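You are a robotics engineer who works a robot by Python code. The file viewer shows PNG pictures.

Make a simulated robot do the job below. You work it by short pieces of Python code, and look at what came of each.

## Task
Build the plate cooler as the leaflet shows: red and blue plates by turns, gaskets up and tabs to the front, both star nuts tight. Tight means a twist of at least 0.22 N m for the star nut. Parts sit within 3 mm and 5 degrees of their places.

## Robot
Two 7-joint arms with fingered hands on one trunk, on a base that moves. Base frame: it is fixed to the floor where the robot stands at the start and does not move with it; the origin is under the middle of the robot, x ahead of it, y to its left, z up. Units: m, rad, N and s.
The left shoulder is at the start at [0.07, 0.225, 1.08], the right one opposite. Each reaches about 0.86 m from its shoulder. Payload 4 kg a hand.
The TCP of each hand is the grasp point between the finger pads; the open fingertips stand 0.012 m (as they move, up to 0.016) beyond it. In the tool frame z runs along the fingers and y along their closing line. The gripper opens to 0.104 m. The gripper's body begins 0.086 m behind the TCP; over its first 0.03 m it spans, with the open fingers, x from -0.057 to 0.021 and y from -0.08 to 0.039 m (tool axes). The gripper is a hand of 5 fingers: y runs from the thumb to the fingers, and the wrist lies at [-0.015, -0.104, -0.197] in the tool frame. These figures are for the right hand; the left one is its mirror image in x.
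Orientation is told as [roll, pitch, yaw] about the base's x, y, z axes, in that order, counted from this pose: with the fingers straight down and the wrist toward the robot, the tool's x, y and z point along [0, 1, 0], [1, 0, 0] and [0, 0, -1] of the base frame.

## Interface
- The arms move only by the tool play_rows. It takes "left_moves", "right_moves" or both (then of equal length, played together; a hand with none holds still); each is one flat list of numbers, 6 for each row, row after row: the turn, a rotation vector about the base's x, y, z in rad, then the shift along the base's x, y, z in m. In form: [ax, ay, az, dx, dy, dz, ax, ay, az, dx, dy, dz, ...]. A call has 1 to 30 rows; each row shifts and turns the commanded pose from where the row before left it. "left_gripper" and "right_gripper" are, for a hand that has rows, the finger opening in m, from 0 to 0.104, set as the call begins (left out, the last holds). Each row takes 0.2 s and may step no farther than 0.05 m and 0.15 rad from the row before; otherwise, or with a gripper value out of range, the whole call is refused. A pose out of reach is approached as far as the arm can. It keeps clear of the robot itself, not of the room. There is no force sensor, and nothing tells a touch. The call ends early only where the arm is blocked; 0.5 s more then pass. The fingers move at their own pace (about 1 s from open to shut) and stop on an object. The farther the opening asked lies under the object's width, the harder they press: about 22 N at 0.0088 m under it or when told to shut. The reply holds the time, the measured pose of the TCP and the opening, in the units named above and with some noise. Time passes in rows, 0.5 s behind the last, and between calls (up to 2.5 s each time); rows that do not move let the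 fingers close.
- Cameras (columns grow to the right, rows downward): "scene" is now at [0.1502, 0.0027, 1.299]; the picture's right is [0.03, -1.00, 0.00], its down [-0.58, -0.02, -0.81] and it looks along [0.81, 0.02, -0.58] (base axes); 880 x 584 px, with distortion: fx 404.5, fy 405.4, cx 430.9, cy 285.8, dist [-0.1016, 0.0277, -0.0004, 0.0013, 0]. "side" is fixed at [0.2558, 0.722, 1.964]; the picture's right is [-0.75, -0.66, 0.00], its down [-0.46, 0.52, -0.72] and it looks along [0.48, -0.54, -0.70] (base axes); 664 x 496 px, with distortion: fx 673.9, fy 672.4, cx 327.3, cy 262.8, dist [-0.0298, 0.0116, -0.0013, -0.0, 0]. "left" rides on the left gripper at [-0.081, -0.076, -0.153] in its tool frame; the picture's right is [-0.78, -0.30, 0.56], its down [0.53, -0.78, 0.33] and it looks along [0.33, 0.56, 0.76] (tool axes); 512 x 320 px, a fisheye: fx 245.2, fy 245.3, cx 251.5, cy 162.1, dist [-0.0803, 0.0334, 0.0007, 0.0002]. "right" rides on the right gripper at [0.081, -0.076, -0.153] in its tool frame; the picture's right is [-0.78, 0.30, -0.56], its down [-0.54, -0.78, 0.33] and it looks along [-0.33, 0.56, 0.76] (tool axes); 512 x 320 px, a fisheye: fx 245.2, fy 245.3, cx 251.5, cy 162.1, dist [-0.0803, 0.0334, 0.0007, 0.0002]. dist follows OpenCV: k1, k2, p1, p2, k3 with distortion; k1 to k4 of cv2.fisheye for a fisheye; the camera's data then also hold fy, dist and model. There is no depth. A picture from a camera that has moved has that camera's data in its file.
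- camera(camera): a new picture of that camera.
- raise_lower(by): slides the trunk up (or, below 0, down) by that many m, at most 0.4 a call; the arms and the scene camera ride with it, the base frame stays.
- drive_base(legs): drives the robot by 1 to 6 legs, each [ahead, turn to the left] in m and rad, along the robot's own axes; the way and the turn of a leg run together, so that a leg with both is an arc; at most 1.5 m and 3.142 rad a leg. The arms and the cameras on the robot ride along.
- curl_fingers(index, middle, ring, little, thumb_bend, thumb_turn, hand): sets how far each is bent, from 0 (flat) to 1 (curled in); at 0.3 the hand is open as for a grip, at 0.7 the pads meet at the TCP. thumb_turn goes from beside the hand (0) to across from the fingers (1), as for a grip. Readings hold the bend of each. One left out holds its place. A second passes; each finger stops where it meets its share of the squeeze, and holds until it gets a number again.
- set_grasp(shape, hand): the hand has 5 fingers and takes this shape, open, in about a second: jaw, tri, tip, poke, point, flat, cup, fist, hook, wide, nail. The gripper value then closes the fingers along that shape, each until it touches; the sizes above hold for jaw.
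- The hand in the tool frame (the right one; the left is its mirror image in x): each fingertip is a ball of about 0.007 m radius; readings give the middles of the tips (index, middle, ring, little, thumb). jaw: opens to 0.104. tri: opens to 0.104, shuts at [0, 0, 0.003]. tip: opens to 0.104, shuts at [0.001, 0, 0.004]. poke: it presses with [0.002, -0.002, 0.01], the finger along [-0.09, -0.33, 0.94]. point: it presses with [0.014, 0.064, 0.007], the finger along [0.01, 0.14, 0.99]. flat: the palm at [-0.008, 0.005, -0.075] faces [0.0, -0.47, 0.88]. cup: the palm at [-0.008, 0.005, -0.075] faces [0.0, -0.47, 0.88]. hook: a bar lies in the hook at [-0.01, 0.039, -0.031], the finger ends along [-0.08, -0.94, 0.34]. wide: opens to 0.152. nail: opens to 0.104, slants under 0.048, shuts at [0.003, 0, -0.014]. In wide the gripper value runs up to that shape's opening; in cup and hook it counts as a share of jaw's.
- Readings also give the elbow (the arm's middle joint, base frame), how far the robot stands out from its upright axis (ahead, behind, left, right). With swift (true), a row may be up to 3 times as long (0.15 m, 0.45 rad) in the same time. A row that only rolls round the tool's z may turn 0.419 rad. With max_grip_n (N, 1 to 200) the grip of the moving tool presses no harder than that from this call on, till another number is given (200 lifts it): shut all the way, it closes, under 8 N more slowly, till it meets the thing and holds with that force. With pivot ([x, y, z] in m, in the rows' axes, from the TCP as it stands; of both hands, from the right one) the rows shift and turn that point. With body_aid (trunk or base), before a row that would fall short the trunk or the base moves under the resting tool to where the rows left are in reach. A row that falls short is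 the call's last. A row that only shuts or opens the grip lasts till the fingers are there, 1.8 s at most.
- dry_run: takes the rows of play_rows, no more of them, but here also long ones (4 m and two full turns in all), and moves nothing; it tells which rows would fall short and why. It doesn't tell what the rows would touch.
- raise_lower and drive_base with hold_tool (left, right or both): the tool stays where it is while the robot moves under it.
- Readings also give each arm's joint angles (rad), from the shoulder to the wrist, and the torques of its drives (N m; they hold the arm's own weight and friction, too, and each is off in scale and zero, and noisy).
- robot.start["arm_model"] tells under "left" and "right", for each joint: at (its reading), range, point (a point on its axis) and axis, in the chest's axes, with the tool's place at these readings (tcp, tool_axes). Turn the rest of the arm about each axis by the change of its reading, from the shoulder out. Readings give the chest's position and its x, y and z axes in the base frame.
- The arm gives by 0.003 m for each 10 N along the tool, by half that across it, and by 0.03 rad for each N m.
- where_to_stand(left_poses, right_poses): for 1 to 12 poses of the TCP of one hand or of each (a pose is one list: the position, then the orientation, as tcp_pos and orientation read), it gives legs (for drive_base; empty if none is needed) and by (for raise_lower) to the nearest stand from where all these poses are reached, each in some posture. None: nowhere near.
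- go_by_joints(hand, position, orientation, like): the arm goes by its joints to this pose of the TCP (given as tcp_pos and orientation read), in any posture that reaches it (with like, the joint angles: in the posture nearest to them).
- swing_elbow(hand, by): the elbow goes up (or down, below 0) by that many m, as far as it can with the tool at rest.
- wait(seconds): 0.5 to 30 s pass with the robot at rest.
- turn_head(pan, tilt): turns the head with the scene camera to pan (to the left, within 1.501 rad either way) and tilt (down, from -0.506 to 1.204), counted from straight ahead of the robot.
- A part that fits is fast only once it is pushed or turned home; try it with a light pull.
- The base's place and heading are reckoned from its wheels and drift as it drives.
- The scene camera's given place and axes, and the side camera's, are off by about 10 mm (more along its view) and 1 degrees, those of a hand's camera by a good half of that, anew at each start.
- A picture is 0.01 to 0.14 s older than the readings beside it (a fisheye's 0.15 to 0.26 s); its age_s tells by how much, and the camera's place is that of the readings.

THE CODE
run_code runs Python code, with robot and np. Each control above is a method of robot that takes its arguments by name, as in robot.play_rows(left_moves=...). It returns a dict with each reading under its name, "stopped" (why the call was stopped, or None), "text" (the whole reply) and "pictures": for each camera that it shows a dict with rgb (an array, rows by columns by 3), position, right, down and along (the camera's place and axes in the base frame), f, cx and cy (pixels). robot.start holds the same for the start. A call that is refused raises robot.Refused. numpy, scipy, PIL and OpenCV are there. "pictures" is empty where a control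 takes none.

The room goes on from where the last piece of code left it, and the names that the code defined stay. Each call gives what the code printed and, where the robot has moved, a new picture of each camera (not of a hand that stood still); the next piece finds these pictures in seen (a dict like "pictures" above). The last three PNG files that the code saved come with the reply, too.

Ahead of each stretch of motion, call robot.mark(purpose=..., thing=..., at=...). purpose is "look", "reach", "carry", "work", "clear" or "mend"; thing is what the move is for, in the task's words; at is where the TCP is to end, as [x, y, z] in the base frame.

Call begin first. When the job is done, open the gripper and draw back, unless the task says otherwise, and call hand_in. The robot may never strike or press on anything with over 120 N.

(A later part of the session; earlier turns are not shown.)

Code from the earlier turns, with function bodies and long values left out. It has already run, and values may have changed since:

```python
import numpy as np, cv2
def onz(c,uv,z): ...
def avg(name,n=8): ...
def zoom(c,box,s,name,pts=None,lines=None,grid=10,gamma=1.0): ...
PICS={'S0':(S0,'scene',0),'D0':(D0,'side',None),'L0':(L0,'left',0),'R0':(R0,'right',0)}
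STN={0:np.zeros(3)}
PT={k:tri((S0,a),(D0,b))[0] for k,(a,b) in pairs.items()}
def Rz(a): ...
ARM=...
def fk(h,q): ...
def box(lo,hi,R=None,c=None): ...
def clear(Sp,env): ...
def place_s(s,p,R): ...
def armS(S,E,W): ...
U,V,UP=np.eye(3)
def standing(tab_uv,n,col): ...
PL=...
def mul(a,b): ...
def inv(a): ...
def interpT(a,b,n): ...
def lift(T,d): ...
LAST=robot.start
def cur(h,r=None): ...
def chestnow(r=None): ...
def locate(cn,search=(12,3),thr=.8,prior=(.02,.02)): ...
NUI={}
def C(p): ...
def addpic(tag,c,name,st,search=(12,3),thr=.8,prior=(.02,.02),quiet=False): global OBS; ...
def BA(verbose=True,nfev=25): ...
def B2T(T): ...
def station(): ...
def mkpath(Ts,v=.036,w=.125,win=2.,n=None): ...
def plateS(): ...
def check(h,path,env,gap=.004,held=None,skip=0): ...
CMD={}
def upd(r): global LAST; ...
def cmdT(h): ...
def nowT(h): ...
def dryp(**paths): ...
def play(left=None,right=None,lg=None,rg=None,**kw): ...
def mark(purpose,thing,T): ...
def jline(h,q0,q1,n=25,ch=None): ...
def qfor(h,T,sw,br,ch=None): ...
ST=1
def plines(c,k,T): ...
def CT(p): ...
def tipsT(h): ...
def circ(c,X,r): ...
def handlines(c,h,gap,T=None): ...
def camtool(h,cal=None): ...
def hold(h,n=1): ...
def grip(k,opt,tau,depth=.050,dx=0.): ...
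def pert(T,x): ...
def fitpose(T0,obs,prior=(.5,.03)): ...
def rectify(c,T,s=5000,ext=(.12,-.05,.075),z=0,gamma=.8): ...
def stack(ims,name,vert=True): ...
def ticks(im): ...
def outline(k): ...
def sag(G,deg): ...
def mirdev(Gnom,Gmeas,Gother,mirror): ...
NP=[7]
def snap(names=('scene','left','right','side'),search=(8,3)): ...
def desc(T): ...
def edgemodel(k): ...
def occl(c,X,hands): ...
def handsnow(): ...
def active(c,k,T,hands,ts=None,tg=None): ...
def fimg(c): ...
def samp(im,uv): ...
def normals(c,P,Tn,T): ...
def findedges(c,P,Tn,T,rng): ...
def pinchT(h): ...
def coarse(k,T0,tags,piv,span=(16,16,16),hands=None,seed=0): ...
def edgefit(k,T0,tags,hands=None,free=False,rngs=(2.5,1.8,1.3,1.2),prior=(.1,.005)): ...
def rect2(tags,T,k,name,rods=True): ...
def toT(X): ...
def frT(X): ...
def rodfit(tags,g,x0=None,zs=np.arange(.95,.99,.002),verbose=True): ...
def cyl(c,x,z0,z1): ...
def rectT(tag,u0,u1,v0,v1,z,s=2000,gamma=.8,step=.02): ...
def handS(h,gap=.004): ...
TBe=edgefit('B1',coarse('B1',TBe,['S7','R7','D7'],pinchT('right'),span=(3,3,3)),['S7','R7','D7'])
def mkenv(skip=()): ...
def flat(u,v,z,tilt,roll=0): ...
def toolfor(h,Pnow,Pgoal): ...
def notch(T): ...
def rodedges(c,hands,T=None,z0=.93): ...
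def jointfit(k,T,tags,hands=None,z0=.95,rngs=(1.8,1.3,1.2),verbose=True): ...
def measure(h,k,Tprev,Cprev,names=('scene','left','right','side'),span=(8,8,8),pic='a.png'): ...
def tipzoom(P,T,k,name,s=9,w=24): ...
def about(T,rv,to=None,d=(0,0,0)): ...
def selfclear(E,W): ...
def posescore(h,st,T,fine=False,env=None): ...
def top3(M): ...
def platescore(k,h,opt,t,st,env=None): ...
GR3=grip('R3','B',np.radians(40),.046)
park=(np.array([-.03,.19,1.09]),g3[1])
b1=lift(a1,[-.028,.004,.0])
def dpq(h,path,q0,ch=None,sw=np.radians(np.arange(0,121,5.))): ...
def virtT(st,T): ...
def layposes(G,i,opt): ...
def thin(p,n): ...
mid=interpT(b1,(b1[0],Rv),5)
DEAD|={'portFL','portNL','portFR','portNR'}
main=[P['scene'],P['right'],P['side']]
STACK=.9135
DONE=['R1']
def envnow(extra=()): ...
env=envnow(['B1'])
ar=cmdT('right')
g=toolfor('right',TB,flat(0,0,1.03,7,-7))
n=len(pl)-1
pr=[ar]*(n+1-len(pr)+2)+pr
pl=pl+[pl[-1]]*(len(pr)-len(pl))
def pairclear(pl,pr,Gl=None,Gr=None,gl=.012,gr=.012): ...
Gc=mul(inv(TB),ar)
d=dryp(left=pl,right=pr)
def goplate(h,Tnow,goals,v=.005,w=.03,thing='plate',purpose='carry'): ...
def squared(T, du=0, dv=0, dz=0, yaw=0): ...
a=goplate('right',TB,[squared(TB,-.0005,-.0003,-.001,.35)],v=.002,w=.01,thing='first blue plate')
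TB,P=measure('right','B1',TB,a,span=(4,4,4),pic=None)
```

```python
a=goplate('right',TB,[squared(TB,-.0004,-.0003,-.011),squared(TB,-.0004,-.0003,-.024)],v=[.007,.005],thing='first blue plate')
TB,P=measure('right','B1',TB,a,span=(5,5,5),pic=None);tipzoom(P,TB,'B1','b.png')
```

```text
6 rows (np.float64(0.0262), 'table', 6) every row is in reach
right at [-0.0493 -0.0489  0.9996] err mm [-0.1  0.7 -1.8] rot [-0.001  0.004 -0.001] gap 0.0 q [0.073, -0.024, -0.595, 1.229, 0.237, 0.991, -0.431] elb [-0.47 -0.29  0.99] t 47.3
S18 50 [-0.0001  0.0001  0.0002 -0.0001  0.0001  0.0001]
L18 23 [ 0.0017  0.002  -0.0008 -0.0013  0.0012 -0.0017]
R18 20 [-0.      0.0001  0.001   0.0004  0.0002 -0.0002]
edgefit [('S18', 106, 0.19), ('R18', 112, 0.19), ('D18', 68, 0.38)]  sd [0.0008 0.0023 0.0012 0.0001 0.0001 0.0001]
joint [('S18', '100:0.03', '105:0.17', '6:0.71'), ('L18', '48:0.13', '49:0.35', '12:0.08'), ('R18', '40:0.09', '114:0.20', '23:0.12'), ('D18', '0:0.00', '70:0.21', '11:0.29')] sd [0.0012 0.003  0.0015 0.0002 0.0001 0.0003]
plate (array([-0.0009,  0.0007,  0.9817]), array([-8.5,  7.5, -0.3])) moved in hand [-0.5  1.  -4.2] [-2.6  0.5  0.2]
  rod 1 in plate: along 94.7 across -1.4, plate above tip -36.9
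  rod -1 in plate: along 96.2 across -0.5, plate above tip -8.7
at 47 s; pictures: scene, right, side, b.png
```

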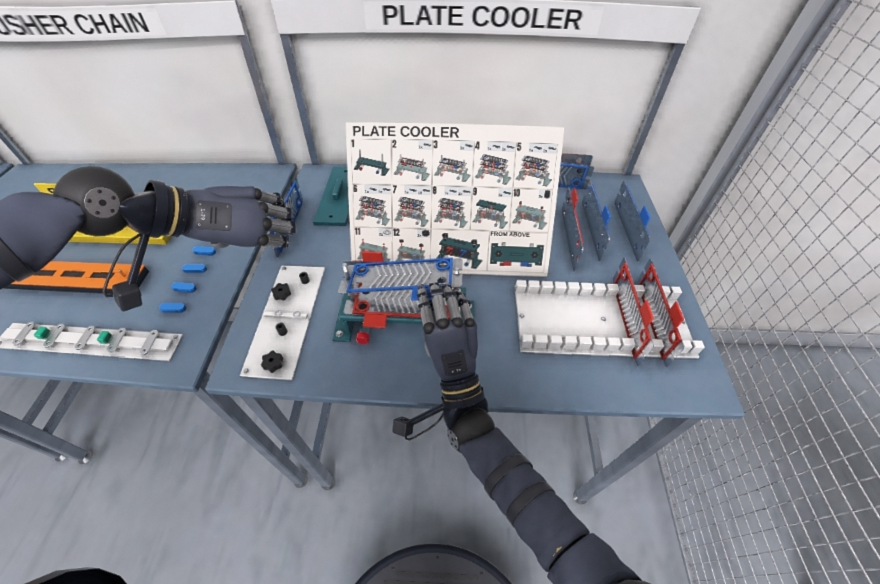

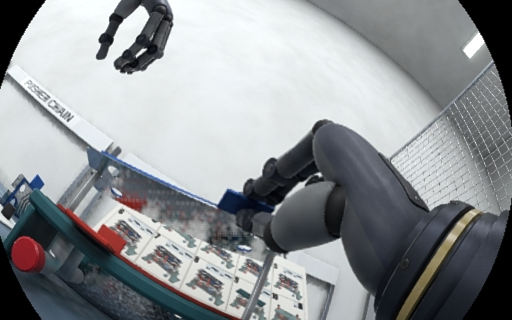

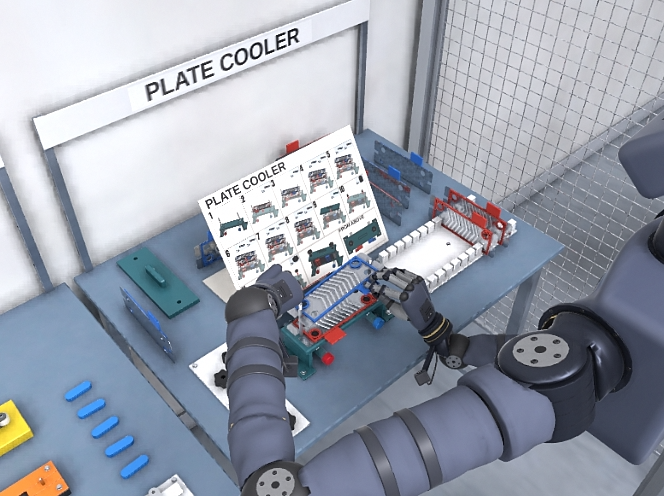

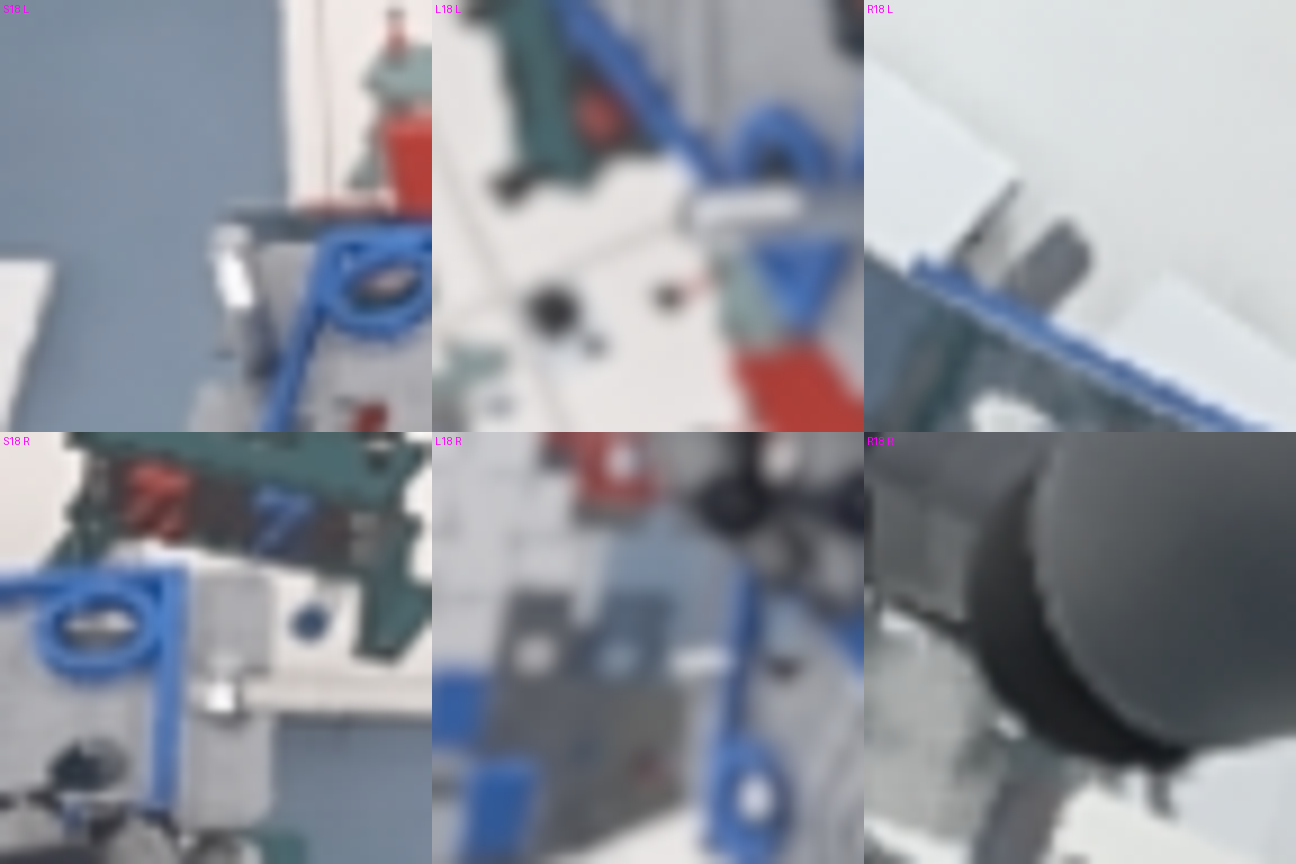

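```python
a=goplate('right',TB,[flat(-.0004,-.0005,.952,12,-7),flat(-.0018,-.0007,.917,22,-4)],v=[.014,.009],w=.05,thing='first blue plate')
def lookdown(h,k,z,tilt=14):
    P=snap(('scene',h,'side'));main=[P['scene'],P[h],P['side']];T0=flat(0,0,z,tilt,0)
    T=edgefit(k,coarse(k,T0,main,pinchT(h),span=(14,12,4)),main);print(desc(T));notch(T);rect2(main,T,k,'a.png');return T,P
TB,P=lookdown('right','B1',.924)
```

```text
7 rows (np.float64(0.0055), 'tabB', 7) every row is in reach
right at [-0.0481 -0.0502  0.9437] err mm [-2.3  1.1 -0.8] rot [-0.002 -0.003  0.001] gap 0.0 q [0.045, -0.031, -0.639, 1.197, 0.475, 0.901, -0.494] elb [-0.48 -0.29  0.99] t 49.1
S19 52 [ 0.0001 -0.0003  0.0001 -0.0003 -0.0001 -0.0002]
R19 12 [ 0.0049 -0.0044  0.0032  0.0001  0.0006  0.0006]
edgefit [('S19', 105, 0.15), ('R19', 108, 0.3), ('D19', 68, 0.28)]  sd [0.0009 0.0025 0.0013 0.0001 0.0001 0.0001]
(array([-0.0011,  0.0002,  0.9267]), array([-0.7, 13.2,  0.1]))
  rod 1 in plate: along 94.2 across -1.4, plate above tip -79.2
  rod -1 in plate: along 94.6 across -0.9, plate above tip -76.9
at 49 s; pictures: scene, right, side, a.png
```

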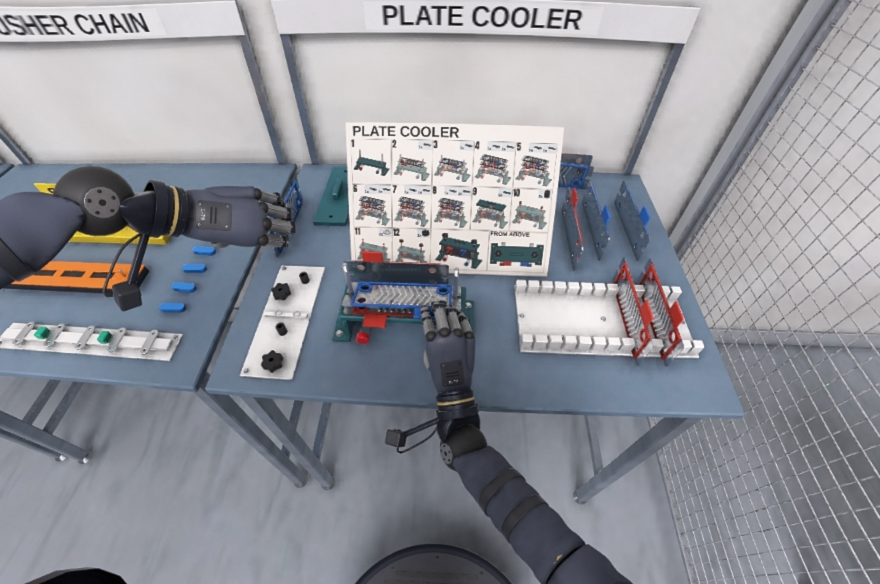

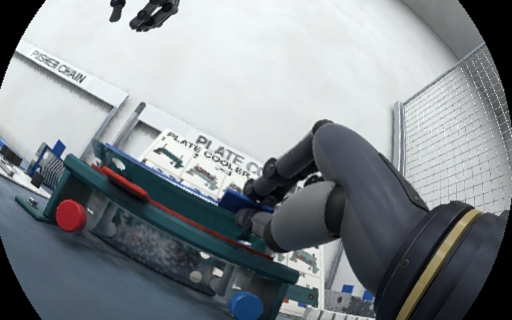

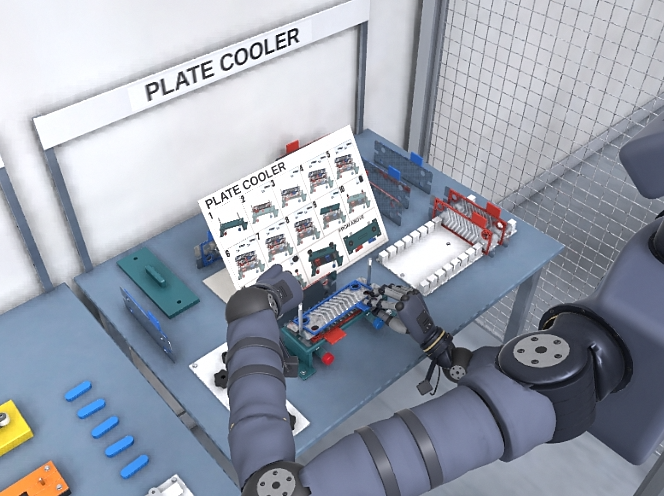

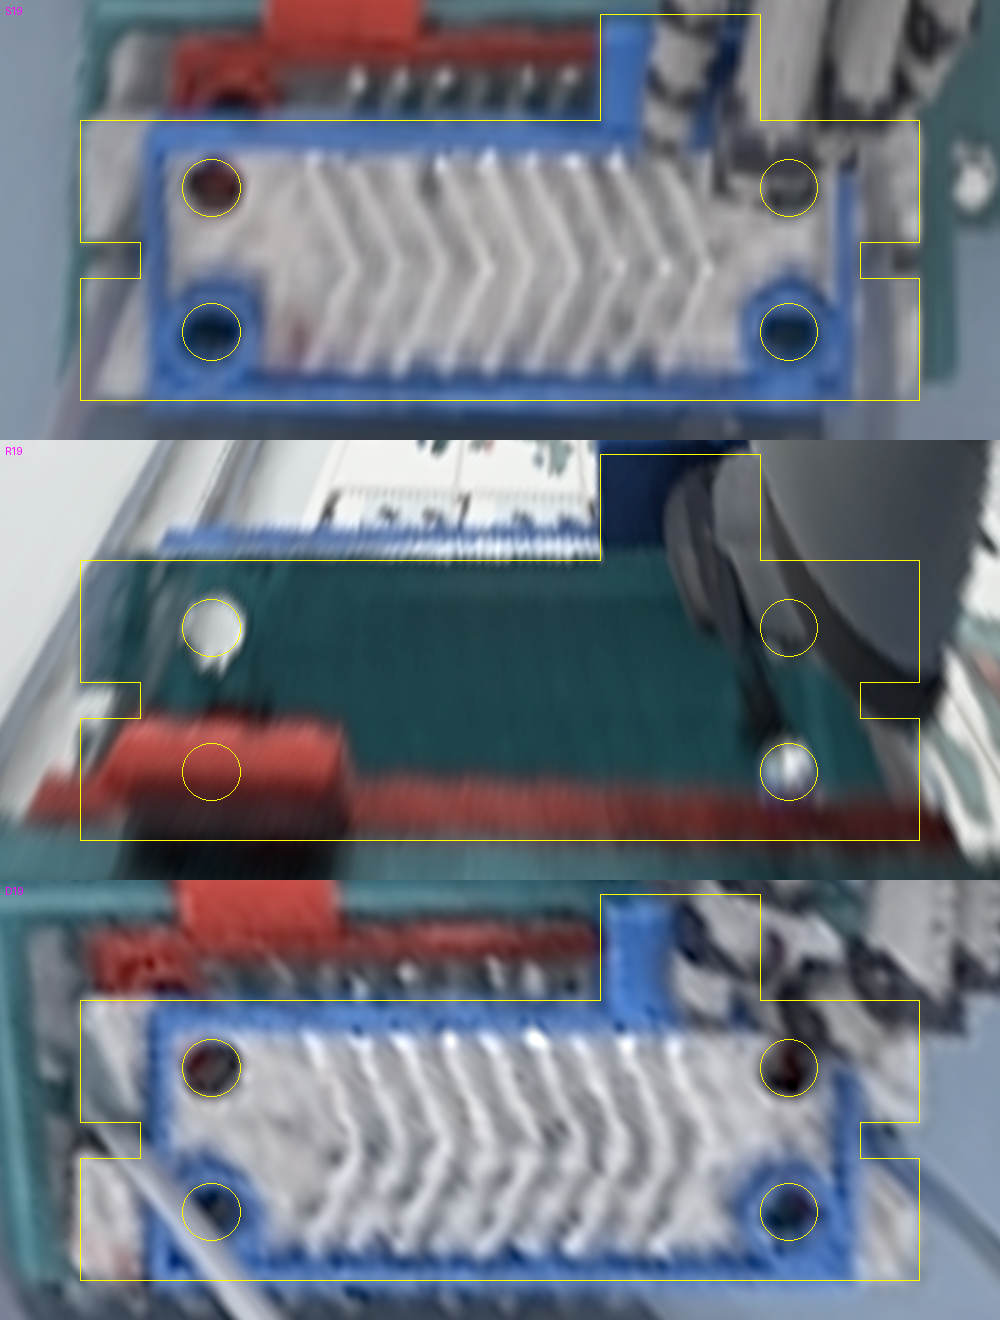

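```python
PL['B4']=standing((.2388,-.418),-V,'B');PL['B5']=standing((.244,-.506),-V,'B');PL['R6']=standing((.297,-.357),-V,'R');PL['B6']=standing((.446,-.288),-U,'B');PL['R5']=standing((.497,-.297),U,'R')
def best(k,h,opt,taus,st,env=None,br=1):
    r=[]
    for t in taus:
        g,p=platescore(k,h,opt,t,st,env);m=np.minimum(g,p);r.append((float(m[br]) if np.ndim(m) else -1,t))
    return max(r)
res=[]
for u in(-.5,-.45,-.41,-.37):
  for v in(-.1,-.13,-.17,-.21):
    for th in(-.3,-.15,0,.15):
      for z in(1.34,1.42):
        st=(u,v,th,z);s=[best('R4','left','B',(20,30,40),st)]
        if s[0][0]<0.0: continue
        s+=[best('R3','left','B',(20,30,40),st),best('B4','right','B',(-25,-35,-45),st),best('B5','right','B',(-25,-35,-45),st),best('R6','right','B',(-35,-45),st)]
        res.append((min(x[0] for x in s[:4]),st,s))
res.sort(reverse=True)
for r in res[:25]: print(r)
```

```text
(0.29, (-0.41, -0.21, -0.15, 1.42), [(0.29, 40), (0.3, 40), (0.45, -45), (0.32, -45), (0.06, -45)])
(0.17, (-0.37, -0.21, 0, 1.42), [(0.17, 40), (0.27, 40), (0.19, -45), (0.19, -45), (0.19, -45)])
(0.17, (-0.45, -0.21, 0, 1.34), [(0.17, 40), (0.2, 40), (0.49, -45), (0.49, -45), (0.31, -45)])
(0.16, (-0.41, -0.17, -0.15, 1.42), [(0.16, 40), (0.24, 40), (0.49, -45), (0.18, -45), (0.03, -45)])
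(0.16, (-0.41, -0.21, 0, 1.42), [(0.16, 40), (0.32, 40), (0.51, -45), (0.51, -45), (0.31, -45)])
(0.16, (-0.5, -0.21, 0, 1.34), [(0.16, 40), (0.32, 40), (0.48, -45), (0.2, -45), (-1, -35)])
(0.15, (-0.37, -0.17, -0.15, 1.42), [(0.15, 40), (0.15, 40), (0.18, -45), (0.18, -45), (0.07, -45)])
(0.15, (-0.45, -0.21, -0.15, 1.34), [(0.15, 40), (0.15, 40), (0.45, -45), (0.39, -45), (0.08, -45)])
(0.14, (-0.45, -0.21, 0, 1.42), [(0.14, 40), (0.31, 40), (0.52, -45), (0.24, -45), (-1, -35)])
(0.13, (-0.37, -0.21, -0.15, 1.42), [(0.17, 40), (0.17, 40), (0.13, -45), (0.13, -45), (0.03, -45)])
(0.12, (-0.41, -0.21, 0, 1.34), [(0.12, 40), (0.12, 40), (0.42, -45), (0.42, -45), (0.28, -45)])
(0.09, (-0.41, -0.21, -0.15, 1.34), [(0.09, 40), (0.09, 40), (0.44, -45), (0.44, -45), (0.18, -45)])
(0.09, (-0.41, -0.21, -0.3, 1.34), [(0.09, 40), (0.09, 40), (0.34, -45), (0.34, -45), (0.09, -45)])
(0.09, (-0.45, -0.17, -0.15, 1.34), [(0.09, 40), (0.09, 40), (0.48, -45), (0.24, -45), (0.06, -45)])
(0.06, (-0.37, -0.13, -0.3, 1.42), [(0.08, 20), (0.08, 20), (0.23, -45), (0.06, -45), (0.02, -45)])
(0.06, (-0.37, -0.17, -0.3, 1.42), [(0.06, 40), (0.06, 40), (0.13, -45), (0.13, -45), (-0.08, -45)])
(0.06, (-0.37, -0.21, 0.15, 1.42), [(0.06, 40), (0.23, 40), (0.22, -45), (0.22, -45), (0.33, -45)])
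(0.05, (-0.37, -0.21, 0, 1.34), [(0.05, 40), (0.05, 40), (0.19, -45), (0.19, -45), (0.19, -45)])
(0.04, (-0.37, -0.17, 0, 1.42), [(0.04, 40), (0.21, 40), (0.19, -45), (0.19, -45), (0.19, -45)])
(0.04, (-0.37, -0.21, -0.15, 1.34), [(0.04, 40), (0.04, 40), (0.12, -45), (0.12, -45), (0.02, -45)])
(0.04, (-0.41, -0.17, 0, 1.34), [(0.04, 40), (0.05, 40), (0.35, -35), (0.35, -35), (0.4, -45)])
(0.04, (-0.41, -0.21, 0.15, 1.42), [(0.04, 40), (0.21, 40), (0.52, -45), (0.52, -45), (0.43, -45)])
(0.04, (-0.45, -0.17, 0, 1.34), [(0.04, 40), (0.14, 40), (0.42, -25), (0.39, -45), (0.42, -45)])
(0.03, (-0.37, -0.13, -0.15, 1.42), [(0.03, 20), (0.15, 40), (0.23, -45), (0.23, -45), (0.12, -45)])
(0.03, (-0.37, -0.21, 0.15, 1.34), [(0.03, 40), (0.09, 40), (0.22, -45), (0.22, -45), (0.32, -45)])
at 49 s; pictures: none, as the robot has not moved
```

```python
stB=(-.42,-.22,-.08,1.40)
a=cmdT('right');a1=lift(a,[0,0,-.003]);b1=lift(a1,[-.028,-.004,0])
GB4=grip('B4','B',np.radians(-40),.046);g4=mul(PL['B4'],GB4)
parkR=(np.array([-.08,-.31,1.10]),Rz(.08)@g4[1])
L=layposes(GB4,3,'B');ch=[lift(g4,[0,0,.1]),g4,lift(g4,[-.02,0,.09]),lift(L[0],[-.03,-.15,.02])]+L
mid=interpT(b1,parkR,4)
cands={'direct':[a1,b1,(b1[0]+[-.02,-.06,.06],mid[1][1]),parkR]}
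q0=np.array(LAST['right_joint angles'])
for sw in(40,60):
    q1,m=qfor('right',parkR,sw,1);jp,_=jline('right',q0,q1,7);print(q1,[T[0].round(2) for T in jp])
    cands['j%d'%sw]=[a1,b1]+[(b1[0]+(parkR[0]-b1[0])*t+np.array([-.03,0,.02])*np.sin(np.pi*t),T[1]) for t,T in zip(np.linspace(0,1,7)[1:],jp[1:])]
for n,Ts in cands.items():
    pr=mkpath(Ts,v=[.014]+[.035]*(len(Ts)-2));q,c=dpq('right',pr,q0)
    print(n,len(pr),check('right',pr,env,.012,skip=1),c,q[-1].round(2),dryp(right=thin(pr,14)+[virtT(stB,T) for T in ch]))
```

```text
[ 0.2863  0.7978 -0.0745  2.1267  1.3345 -1.2958 -1.2957] [array([-0.05, -0.05,  0.94]), array([ 0.01, -0.12,  0.93]), array([ 0.04, -0.18,  0.95]), array([ 0.05, -0.22,  0.98]), array([ 0.03, -0.25,  1.02]), array([-0.02, -0.28,  1.06]), array([-0.08, -0.31,  1.1 ])]
[ 0.3911  1.0873 -0.3463  2.1267  1.4652 -0.9873 -1.2374] [array([-0.05, -0.05,  0.94]), array([ 0.01, -0.12,  0.94]), array([ 0.04, -0.18,  0.96]), array([ 0.05, -0.23,  0.99]), array([ 0.03, -0.26,  1.03]), array([-0.01, -0.29,  1.07]), array([-0.08, -0.31,  1.1 ])]
direct 19 ((np.float64(0.0029), 'tabB', 2), (9, None, 0)) 0.7574176189625437 [ 0.28  0.65  0.02  2.13  1.27 -1.45 -1.34] every row is in reach
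j40 19 ((np.float64(0.0032), 'tabB', 2), (9, None, 0)) 0.7842158947097131 [ 0.29  0.5   0.11  2.13  1.19 -1.59 -1.39] every row is in reach
j60 19 ((np.float64(0.0031), 'tabB', 2), (9, None, 0)) 0.6042165425381208 [ 0.3   0.43  0.15  2.13  1.15 -1.67 -1.42] every row is in reach
at 49 s; pictures: scene, side
```

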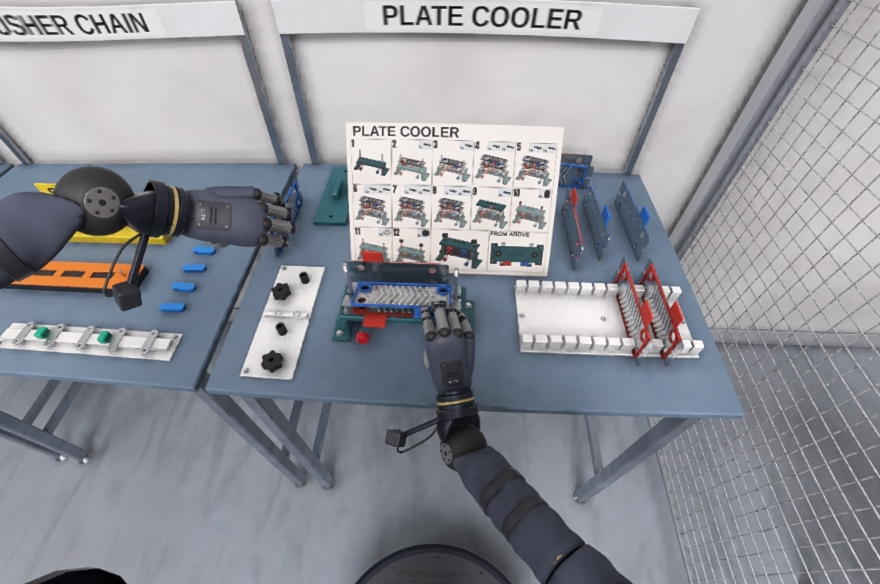

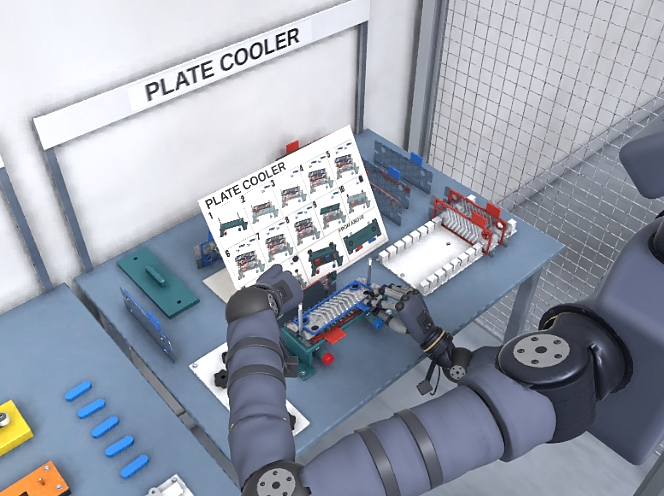

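```python
pr=[a,a1,a1]+mkpath(cands['direct'],v=[.011,.035,.035])
print(len(pr),dryp(right=pr))
mark('clear','first blue plate',parkR)
play(right=pr,rg=.012)
DONE.append('B1')
P=snap(('scene','left','right','side'))
def stackview(P,z,name='a.png'):
    stack([rectT(P[n],-.075,.05,-.125,.125,z,4000) for n in P if n in('scene','side')],name)
stackview(P,.918)
c=CT(P['left']);zoom(c,(260,30,410,180),7,'b.png',gamma=.8)
```

```text
22 every row is in reach
right at [-0.0799 -0.3096  1.0997] err mm [ 0.1  0.4 -0.3] rot [-0.     0.001  0.   ] gap 0.0112 q [0.888, 1.321, -0.99, 2.131, 1.606, -0.691, -1.22] elb [-0.42 -0.62  1.26] t 53.6
S20 53 [-0.0001  0.0002 -0.0003  0.0002  0.0004  0.0001]
L20 28 [ 0.0013  0.001   0.0002 -0.001   0.0016 -0.0018]
R20 16 [ 0.0061  0.001  -0.0005  0.0002  0.0007 -0.0012]
at 54 s; pictures: scene, right, side, a.png, b.png
```

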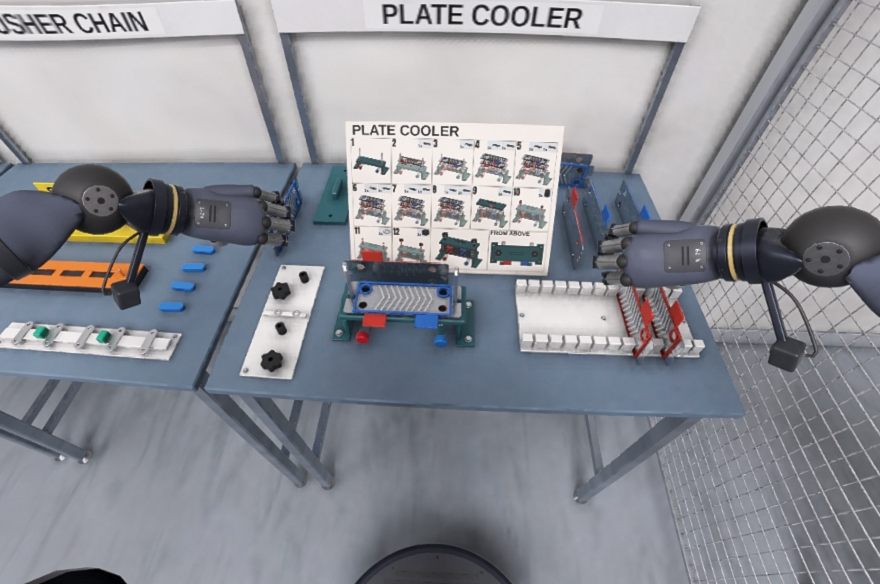

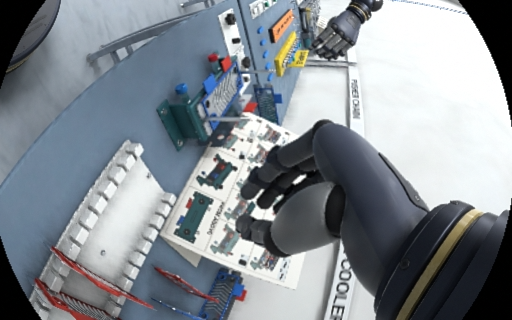

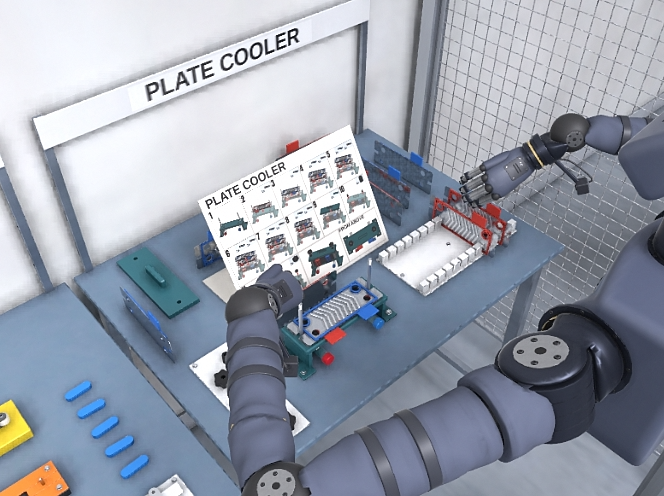

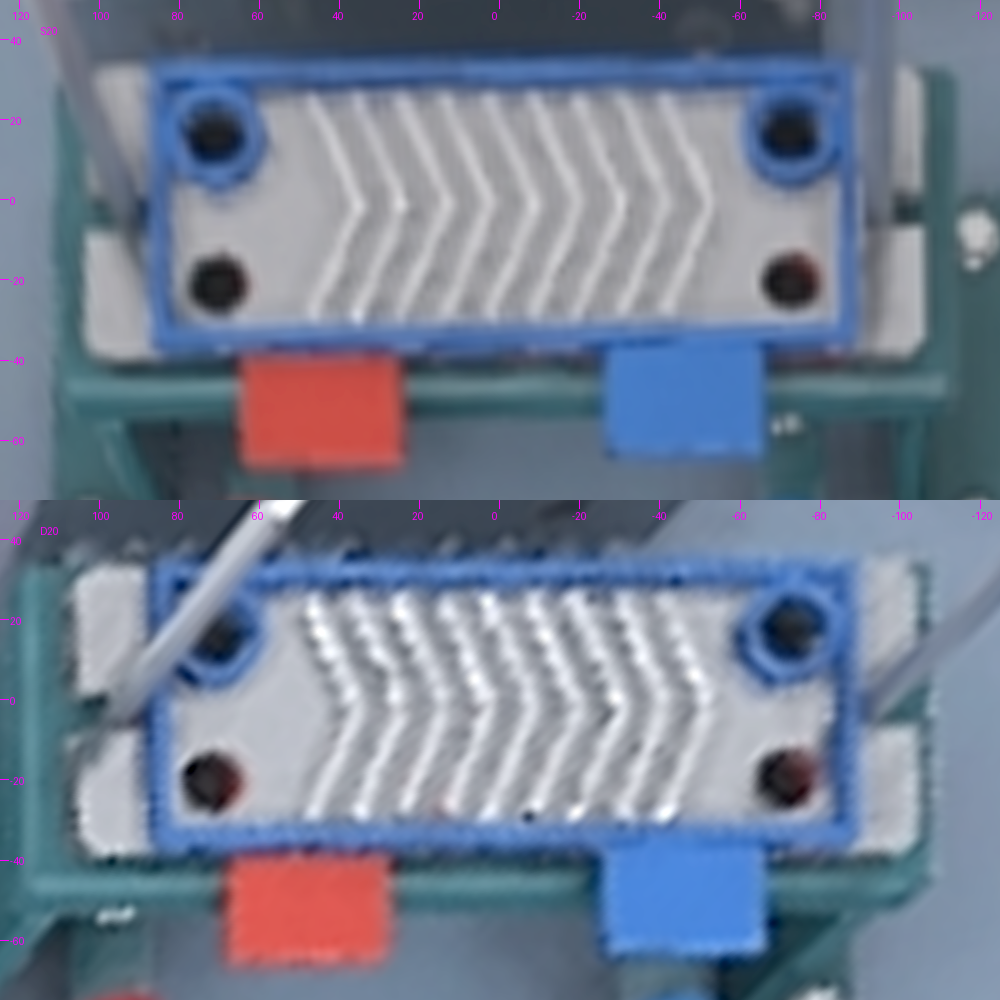

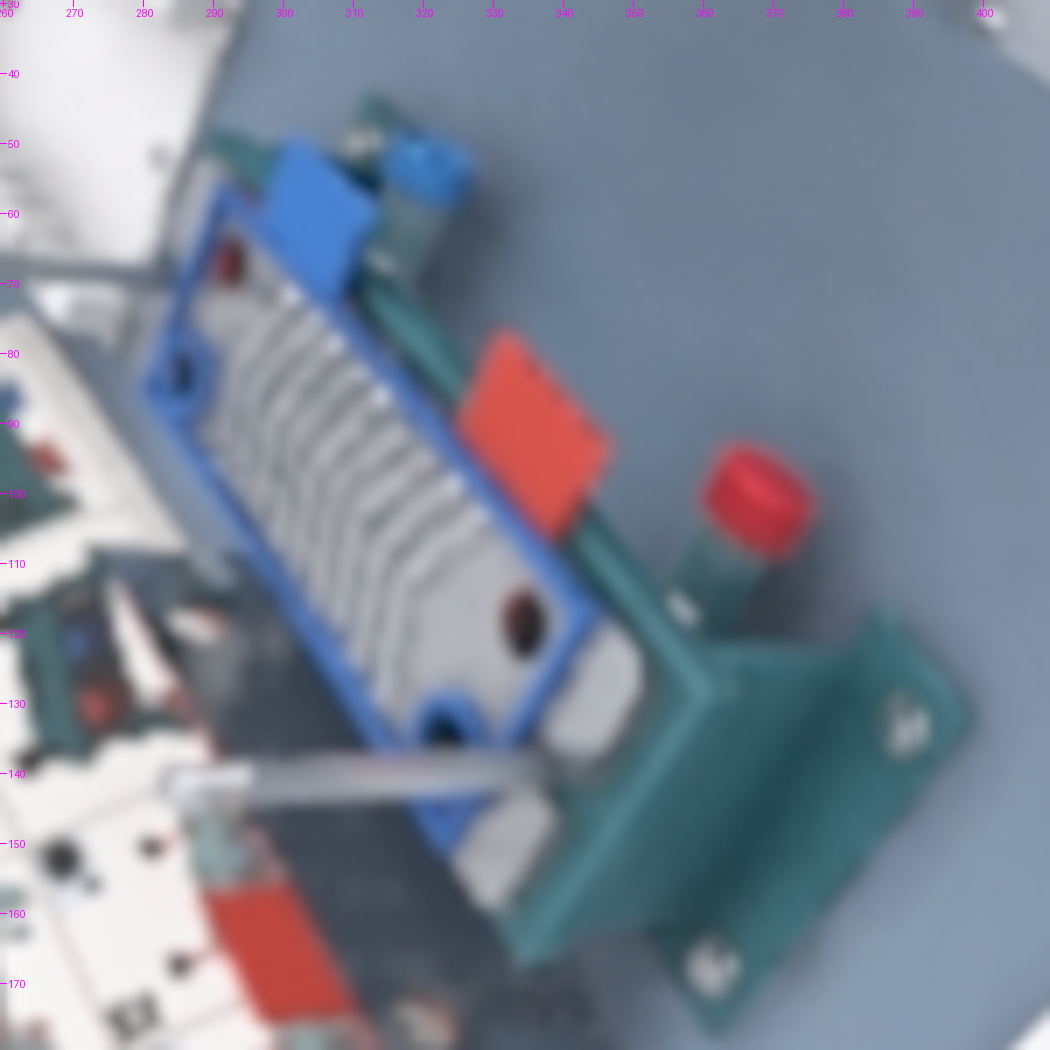

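```python
STACK=.917
BA(False);print(toT(PT['scrFL']),toT(PT['rackS1']),rodfit(['R3','R4','R5','R6','R15','L20','S20','D0','D2'],1,verbose=False),rodfit(['R3','R4','R5','R6','R15','R20','L3','L6','S20','D0','D2'],-1,verbose=False))
def legs_to(goal,back=False):
    s=station();d=np.array(goal[:2])-s[:2];L=np.linalg.norm(d);hd=np.arctan2(d[1],d[0])
    if back: hd=(hd+2*np.pi)%(2*np.pi)-np.pi;L=-L
    return [[0.,float(hd-s[2])],[float(L),0.],[0.,float(goal[2]-hd)]]
def sweep(legs,dz=0,gap=.03):
    s=list(station());ch0=B2T(chestnow());Sp=[]
    for h in ARM:
        p,R,Pj,_=fk(h,LAST[h+'_joint angles']);Sp+=[place_s(handS(h,gap),p,R),armS(Pj[1],Pj[3],Pj[5])]
    Sp=np.concatenate(Sp);w=(9,None);e=envnow()
    for L,t in legs:
        for i in range(12):
            s[2]+=t/24;s[0]+=L/12*np.cos(s[2]);s[1]+=L/12*np.sin(s[2]);s[2]+=t/24
            c=clear(place_s(Sp,np.array([s[0],s[1],s[3]+dz]),Rz(s[2])),e)
            if c[0]<w[0]: w=c
    return w,np.round(s,3)
def drive(legs,**kw):
    global ST
    old=STN[ST].copy();r=upd(robot.drive_base(legs=legs,**kw));ST=max(STN)+1;STN[ST]=old
    for h in ARM: CMD[h]=cur(h)
    return r
def reloc(names=('scene','left','right')):
    n=NP[0];NP[0]+=1;P={}
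    c=avg('scene',6);tag='S%d'%n;PICS[tag]=(c,'scene',ST);c0=C(tag);cc,M,x=locate(c0,(20,4,3),prior=(.03,.03));print('base shift',len(M),x)
    R=Rz(x[2]);t=cc['position']-R@c0['position'];s=STN[ST];p=R@[s[0],s[1],0]+t;STN[ST]=np.array([p[0],p[1],s[2]+x[2]])
    addpic(tag,c,'scene',ST,search=(5,3));P['scene']=tag
    for nm in names[1:]: tag=nm[0].upper()+str(n);addpic(tag,avg(nm,6),nm,ST,search=(8,3));P[nm]=tag
    BA(False);print('station',np.round(station(),4),STN[ST],[NUI[t] for t in P.values()]);return P
lg=legs_to(stB);print(lg,sweep(lg,.08))
g3=mul(PL['R3'],GR3)
mark('reach','red plate in the rack',lift(g3,[0,0,.04]))
upd(robot.raise_lower(by=.08))
drive(lg)
upd(robot.turn_head(pan=0.2,tilt=1.05))
for h in ARM: CMD[h]=cur(h)
P=reloc()
```

```text
[0.0398 0.1225 0.8508] [ 0.0204 -0.2288  0.8529] [-0.0002  0.094   0.0039] [-0.0003 -0.0943  0.0036]
[[0.0, -0.7009423751538255], [0.20881735284891134, 0.0], [0.0, 0.607835764116828]] ((np.float64(0.01627576774401518), 'fence'), array([-0.42 , -0.22 , -0.08 ,  1.313]))
STOPPED stopped in leg 2: the robot was blocked (the scanner: something stands in an arm's way); the commanded pose is now the measured one time_s: 63.0
left_tcp_pos: [0.9647, -0.3831, 1.1745]
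left_orientation: [0.7, -0.002, -2.407]
left_finger_gap: 0.0259
left_shape: jaw
left_bend: [0.6, 0.6, 0.6, 0.6, 0.6, 1.0]
left_fingertips: [[-0.0059, 0.0201, 0.0039], [0.0112, 0.02, 0.0041], [0.0272, 0.0203, -0.0006], [0.0423, 0.0225, -0.0121], [-0.0003, -0.021, 0.0029]]
left_joint angles: [1.194, 1.286, -1.33, 1.894, 1.812, -0.625, -1.431]
left
base shift 47 [-0.001  -0.0016  0.0022  0.0004  0.0025 -0.0003]
S21 47 marks; shift [-0.001  -0.0015  0.      0.     -0.     -0.0003]
L21 10 marks; shift [-0.003  -0.0026 -0.0028  0.0002  0.0017  0.0004]
R21 15 marks; shift [-0.0014  0.0012  0.0034  0.0011 -0.0017  0.001 ]
station [-0.43   -0.2086 -0.6799  1.3964] [0.0011 0.0012 0.003 ] [array([-0.0008, -0.0005, -0.0002,  0.    , -0.0002,  0.    ]), array([ 0.0001, -0.0002, -0.0007,  0.0001,  0.0003,  0.0004]), array([-0.0007,  0.0002,  0.0008, -0.0001, -0.    , -0.0001])]
at 64 s; pictures: scene, right, left, side
```

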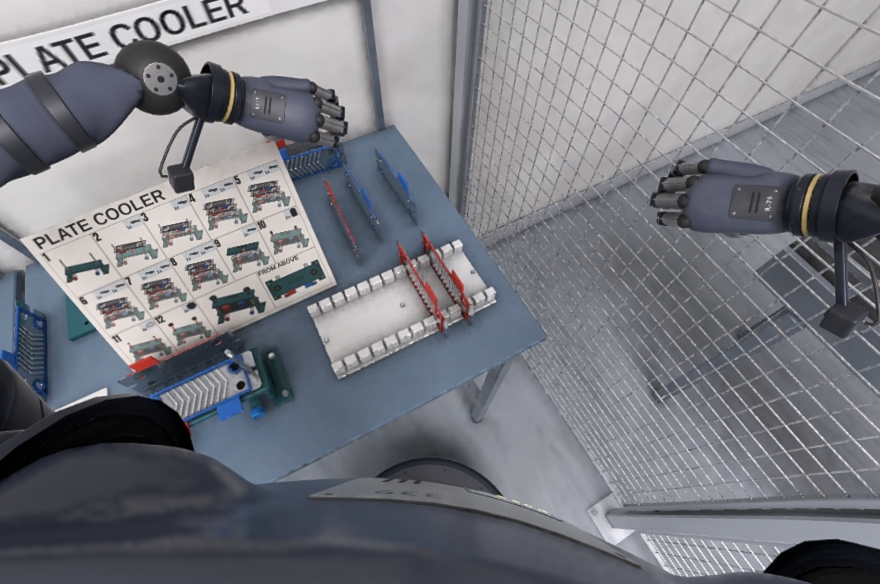

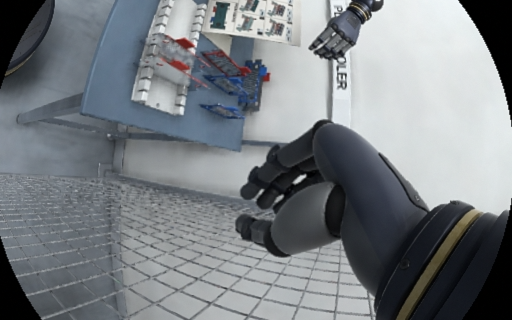

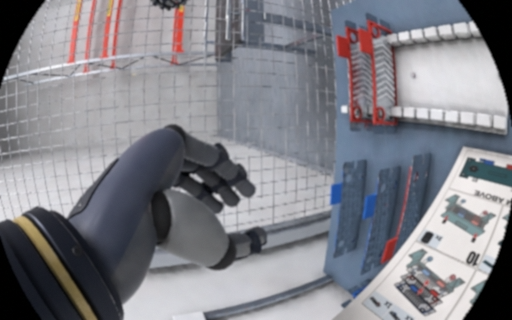

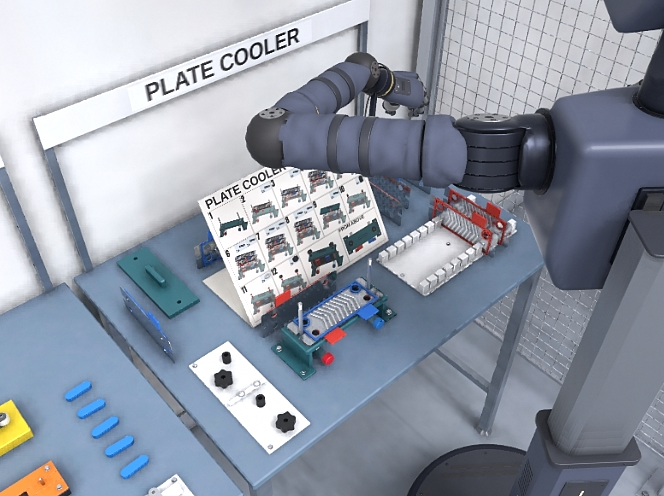

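```python
cS=CT(P['scene'])
for p in[(478,237),(540,370),(590,492),(600,517)]: print(p,onz(cS,p,0.))
cR=CT(P['right'])
for p in[(10,175),(100,178),(120,182)]: print(p,onz(cR,p,0.))
print(B2T((np.array(LAST['right_elbow']),np.eye(3)))[0],nowT('right')[0],sweep([[0,.6]]))
ks=['R3','R4','B4','B5','R6','B6','R5']
zoom(cS,(270,125,500,345),6,'a.png',lines=[plines(cS,k,PL[k]) for k in ks])
zoom(cR,(140,20,290,130),9,'b.png',lines=[plines(cR,k,PL[k]) for k in ks])
c=CT(P['left']);zoom(c,(320,5,450,290),5,'c.png',lines=[plines(c,k,PL[k]) for k in ks]);print(P)
```

```text
(478, 237) [ 0.593  -1.0075  0.    ]
(540, 370) [-0.0879 -0.8896  0.    ]
(590, 492) [-0.5494 -0.7904  0.    ]
(600, 517) [-0.6323 -0.7721  0.    ]
(10, 175) [-0.1501 -0.8302  0.    ]
(100, 178) [ 0.436  -0.8271  0.    ]
(120, 182) [ 0.6015 -0.849   0.    ]
[-0.6514 -0.7238  1.3377] [-0.1864 -0.6994  1.1793] ((np.float64(0.027850298353297998), 'fence'), array([-0.43 , -0.209, -0.08 ,  1.396]))
{'scene': 'S21', 'left': 'L21', 'right': 'R21'}
at 64 s; pictures: a.png, b.png, c.png
```

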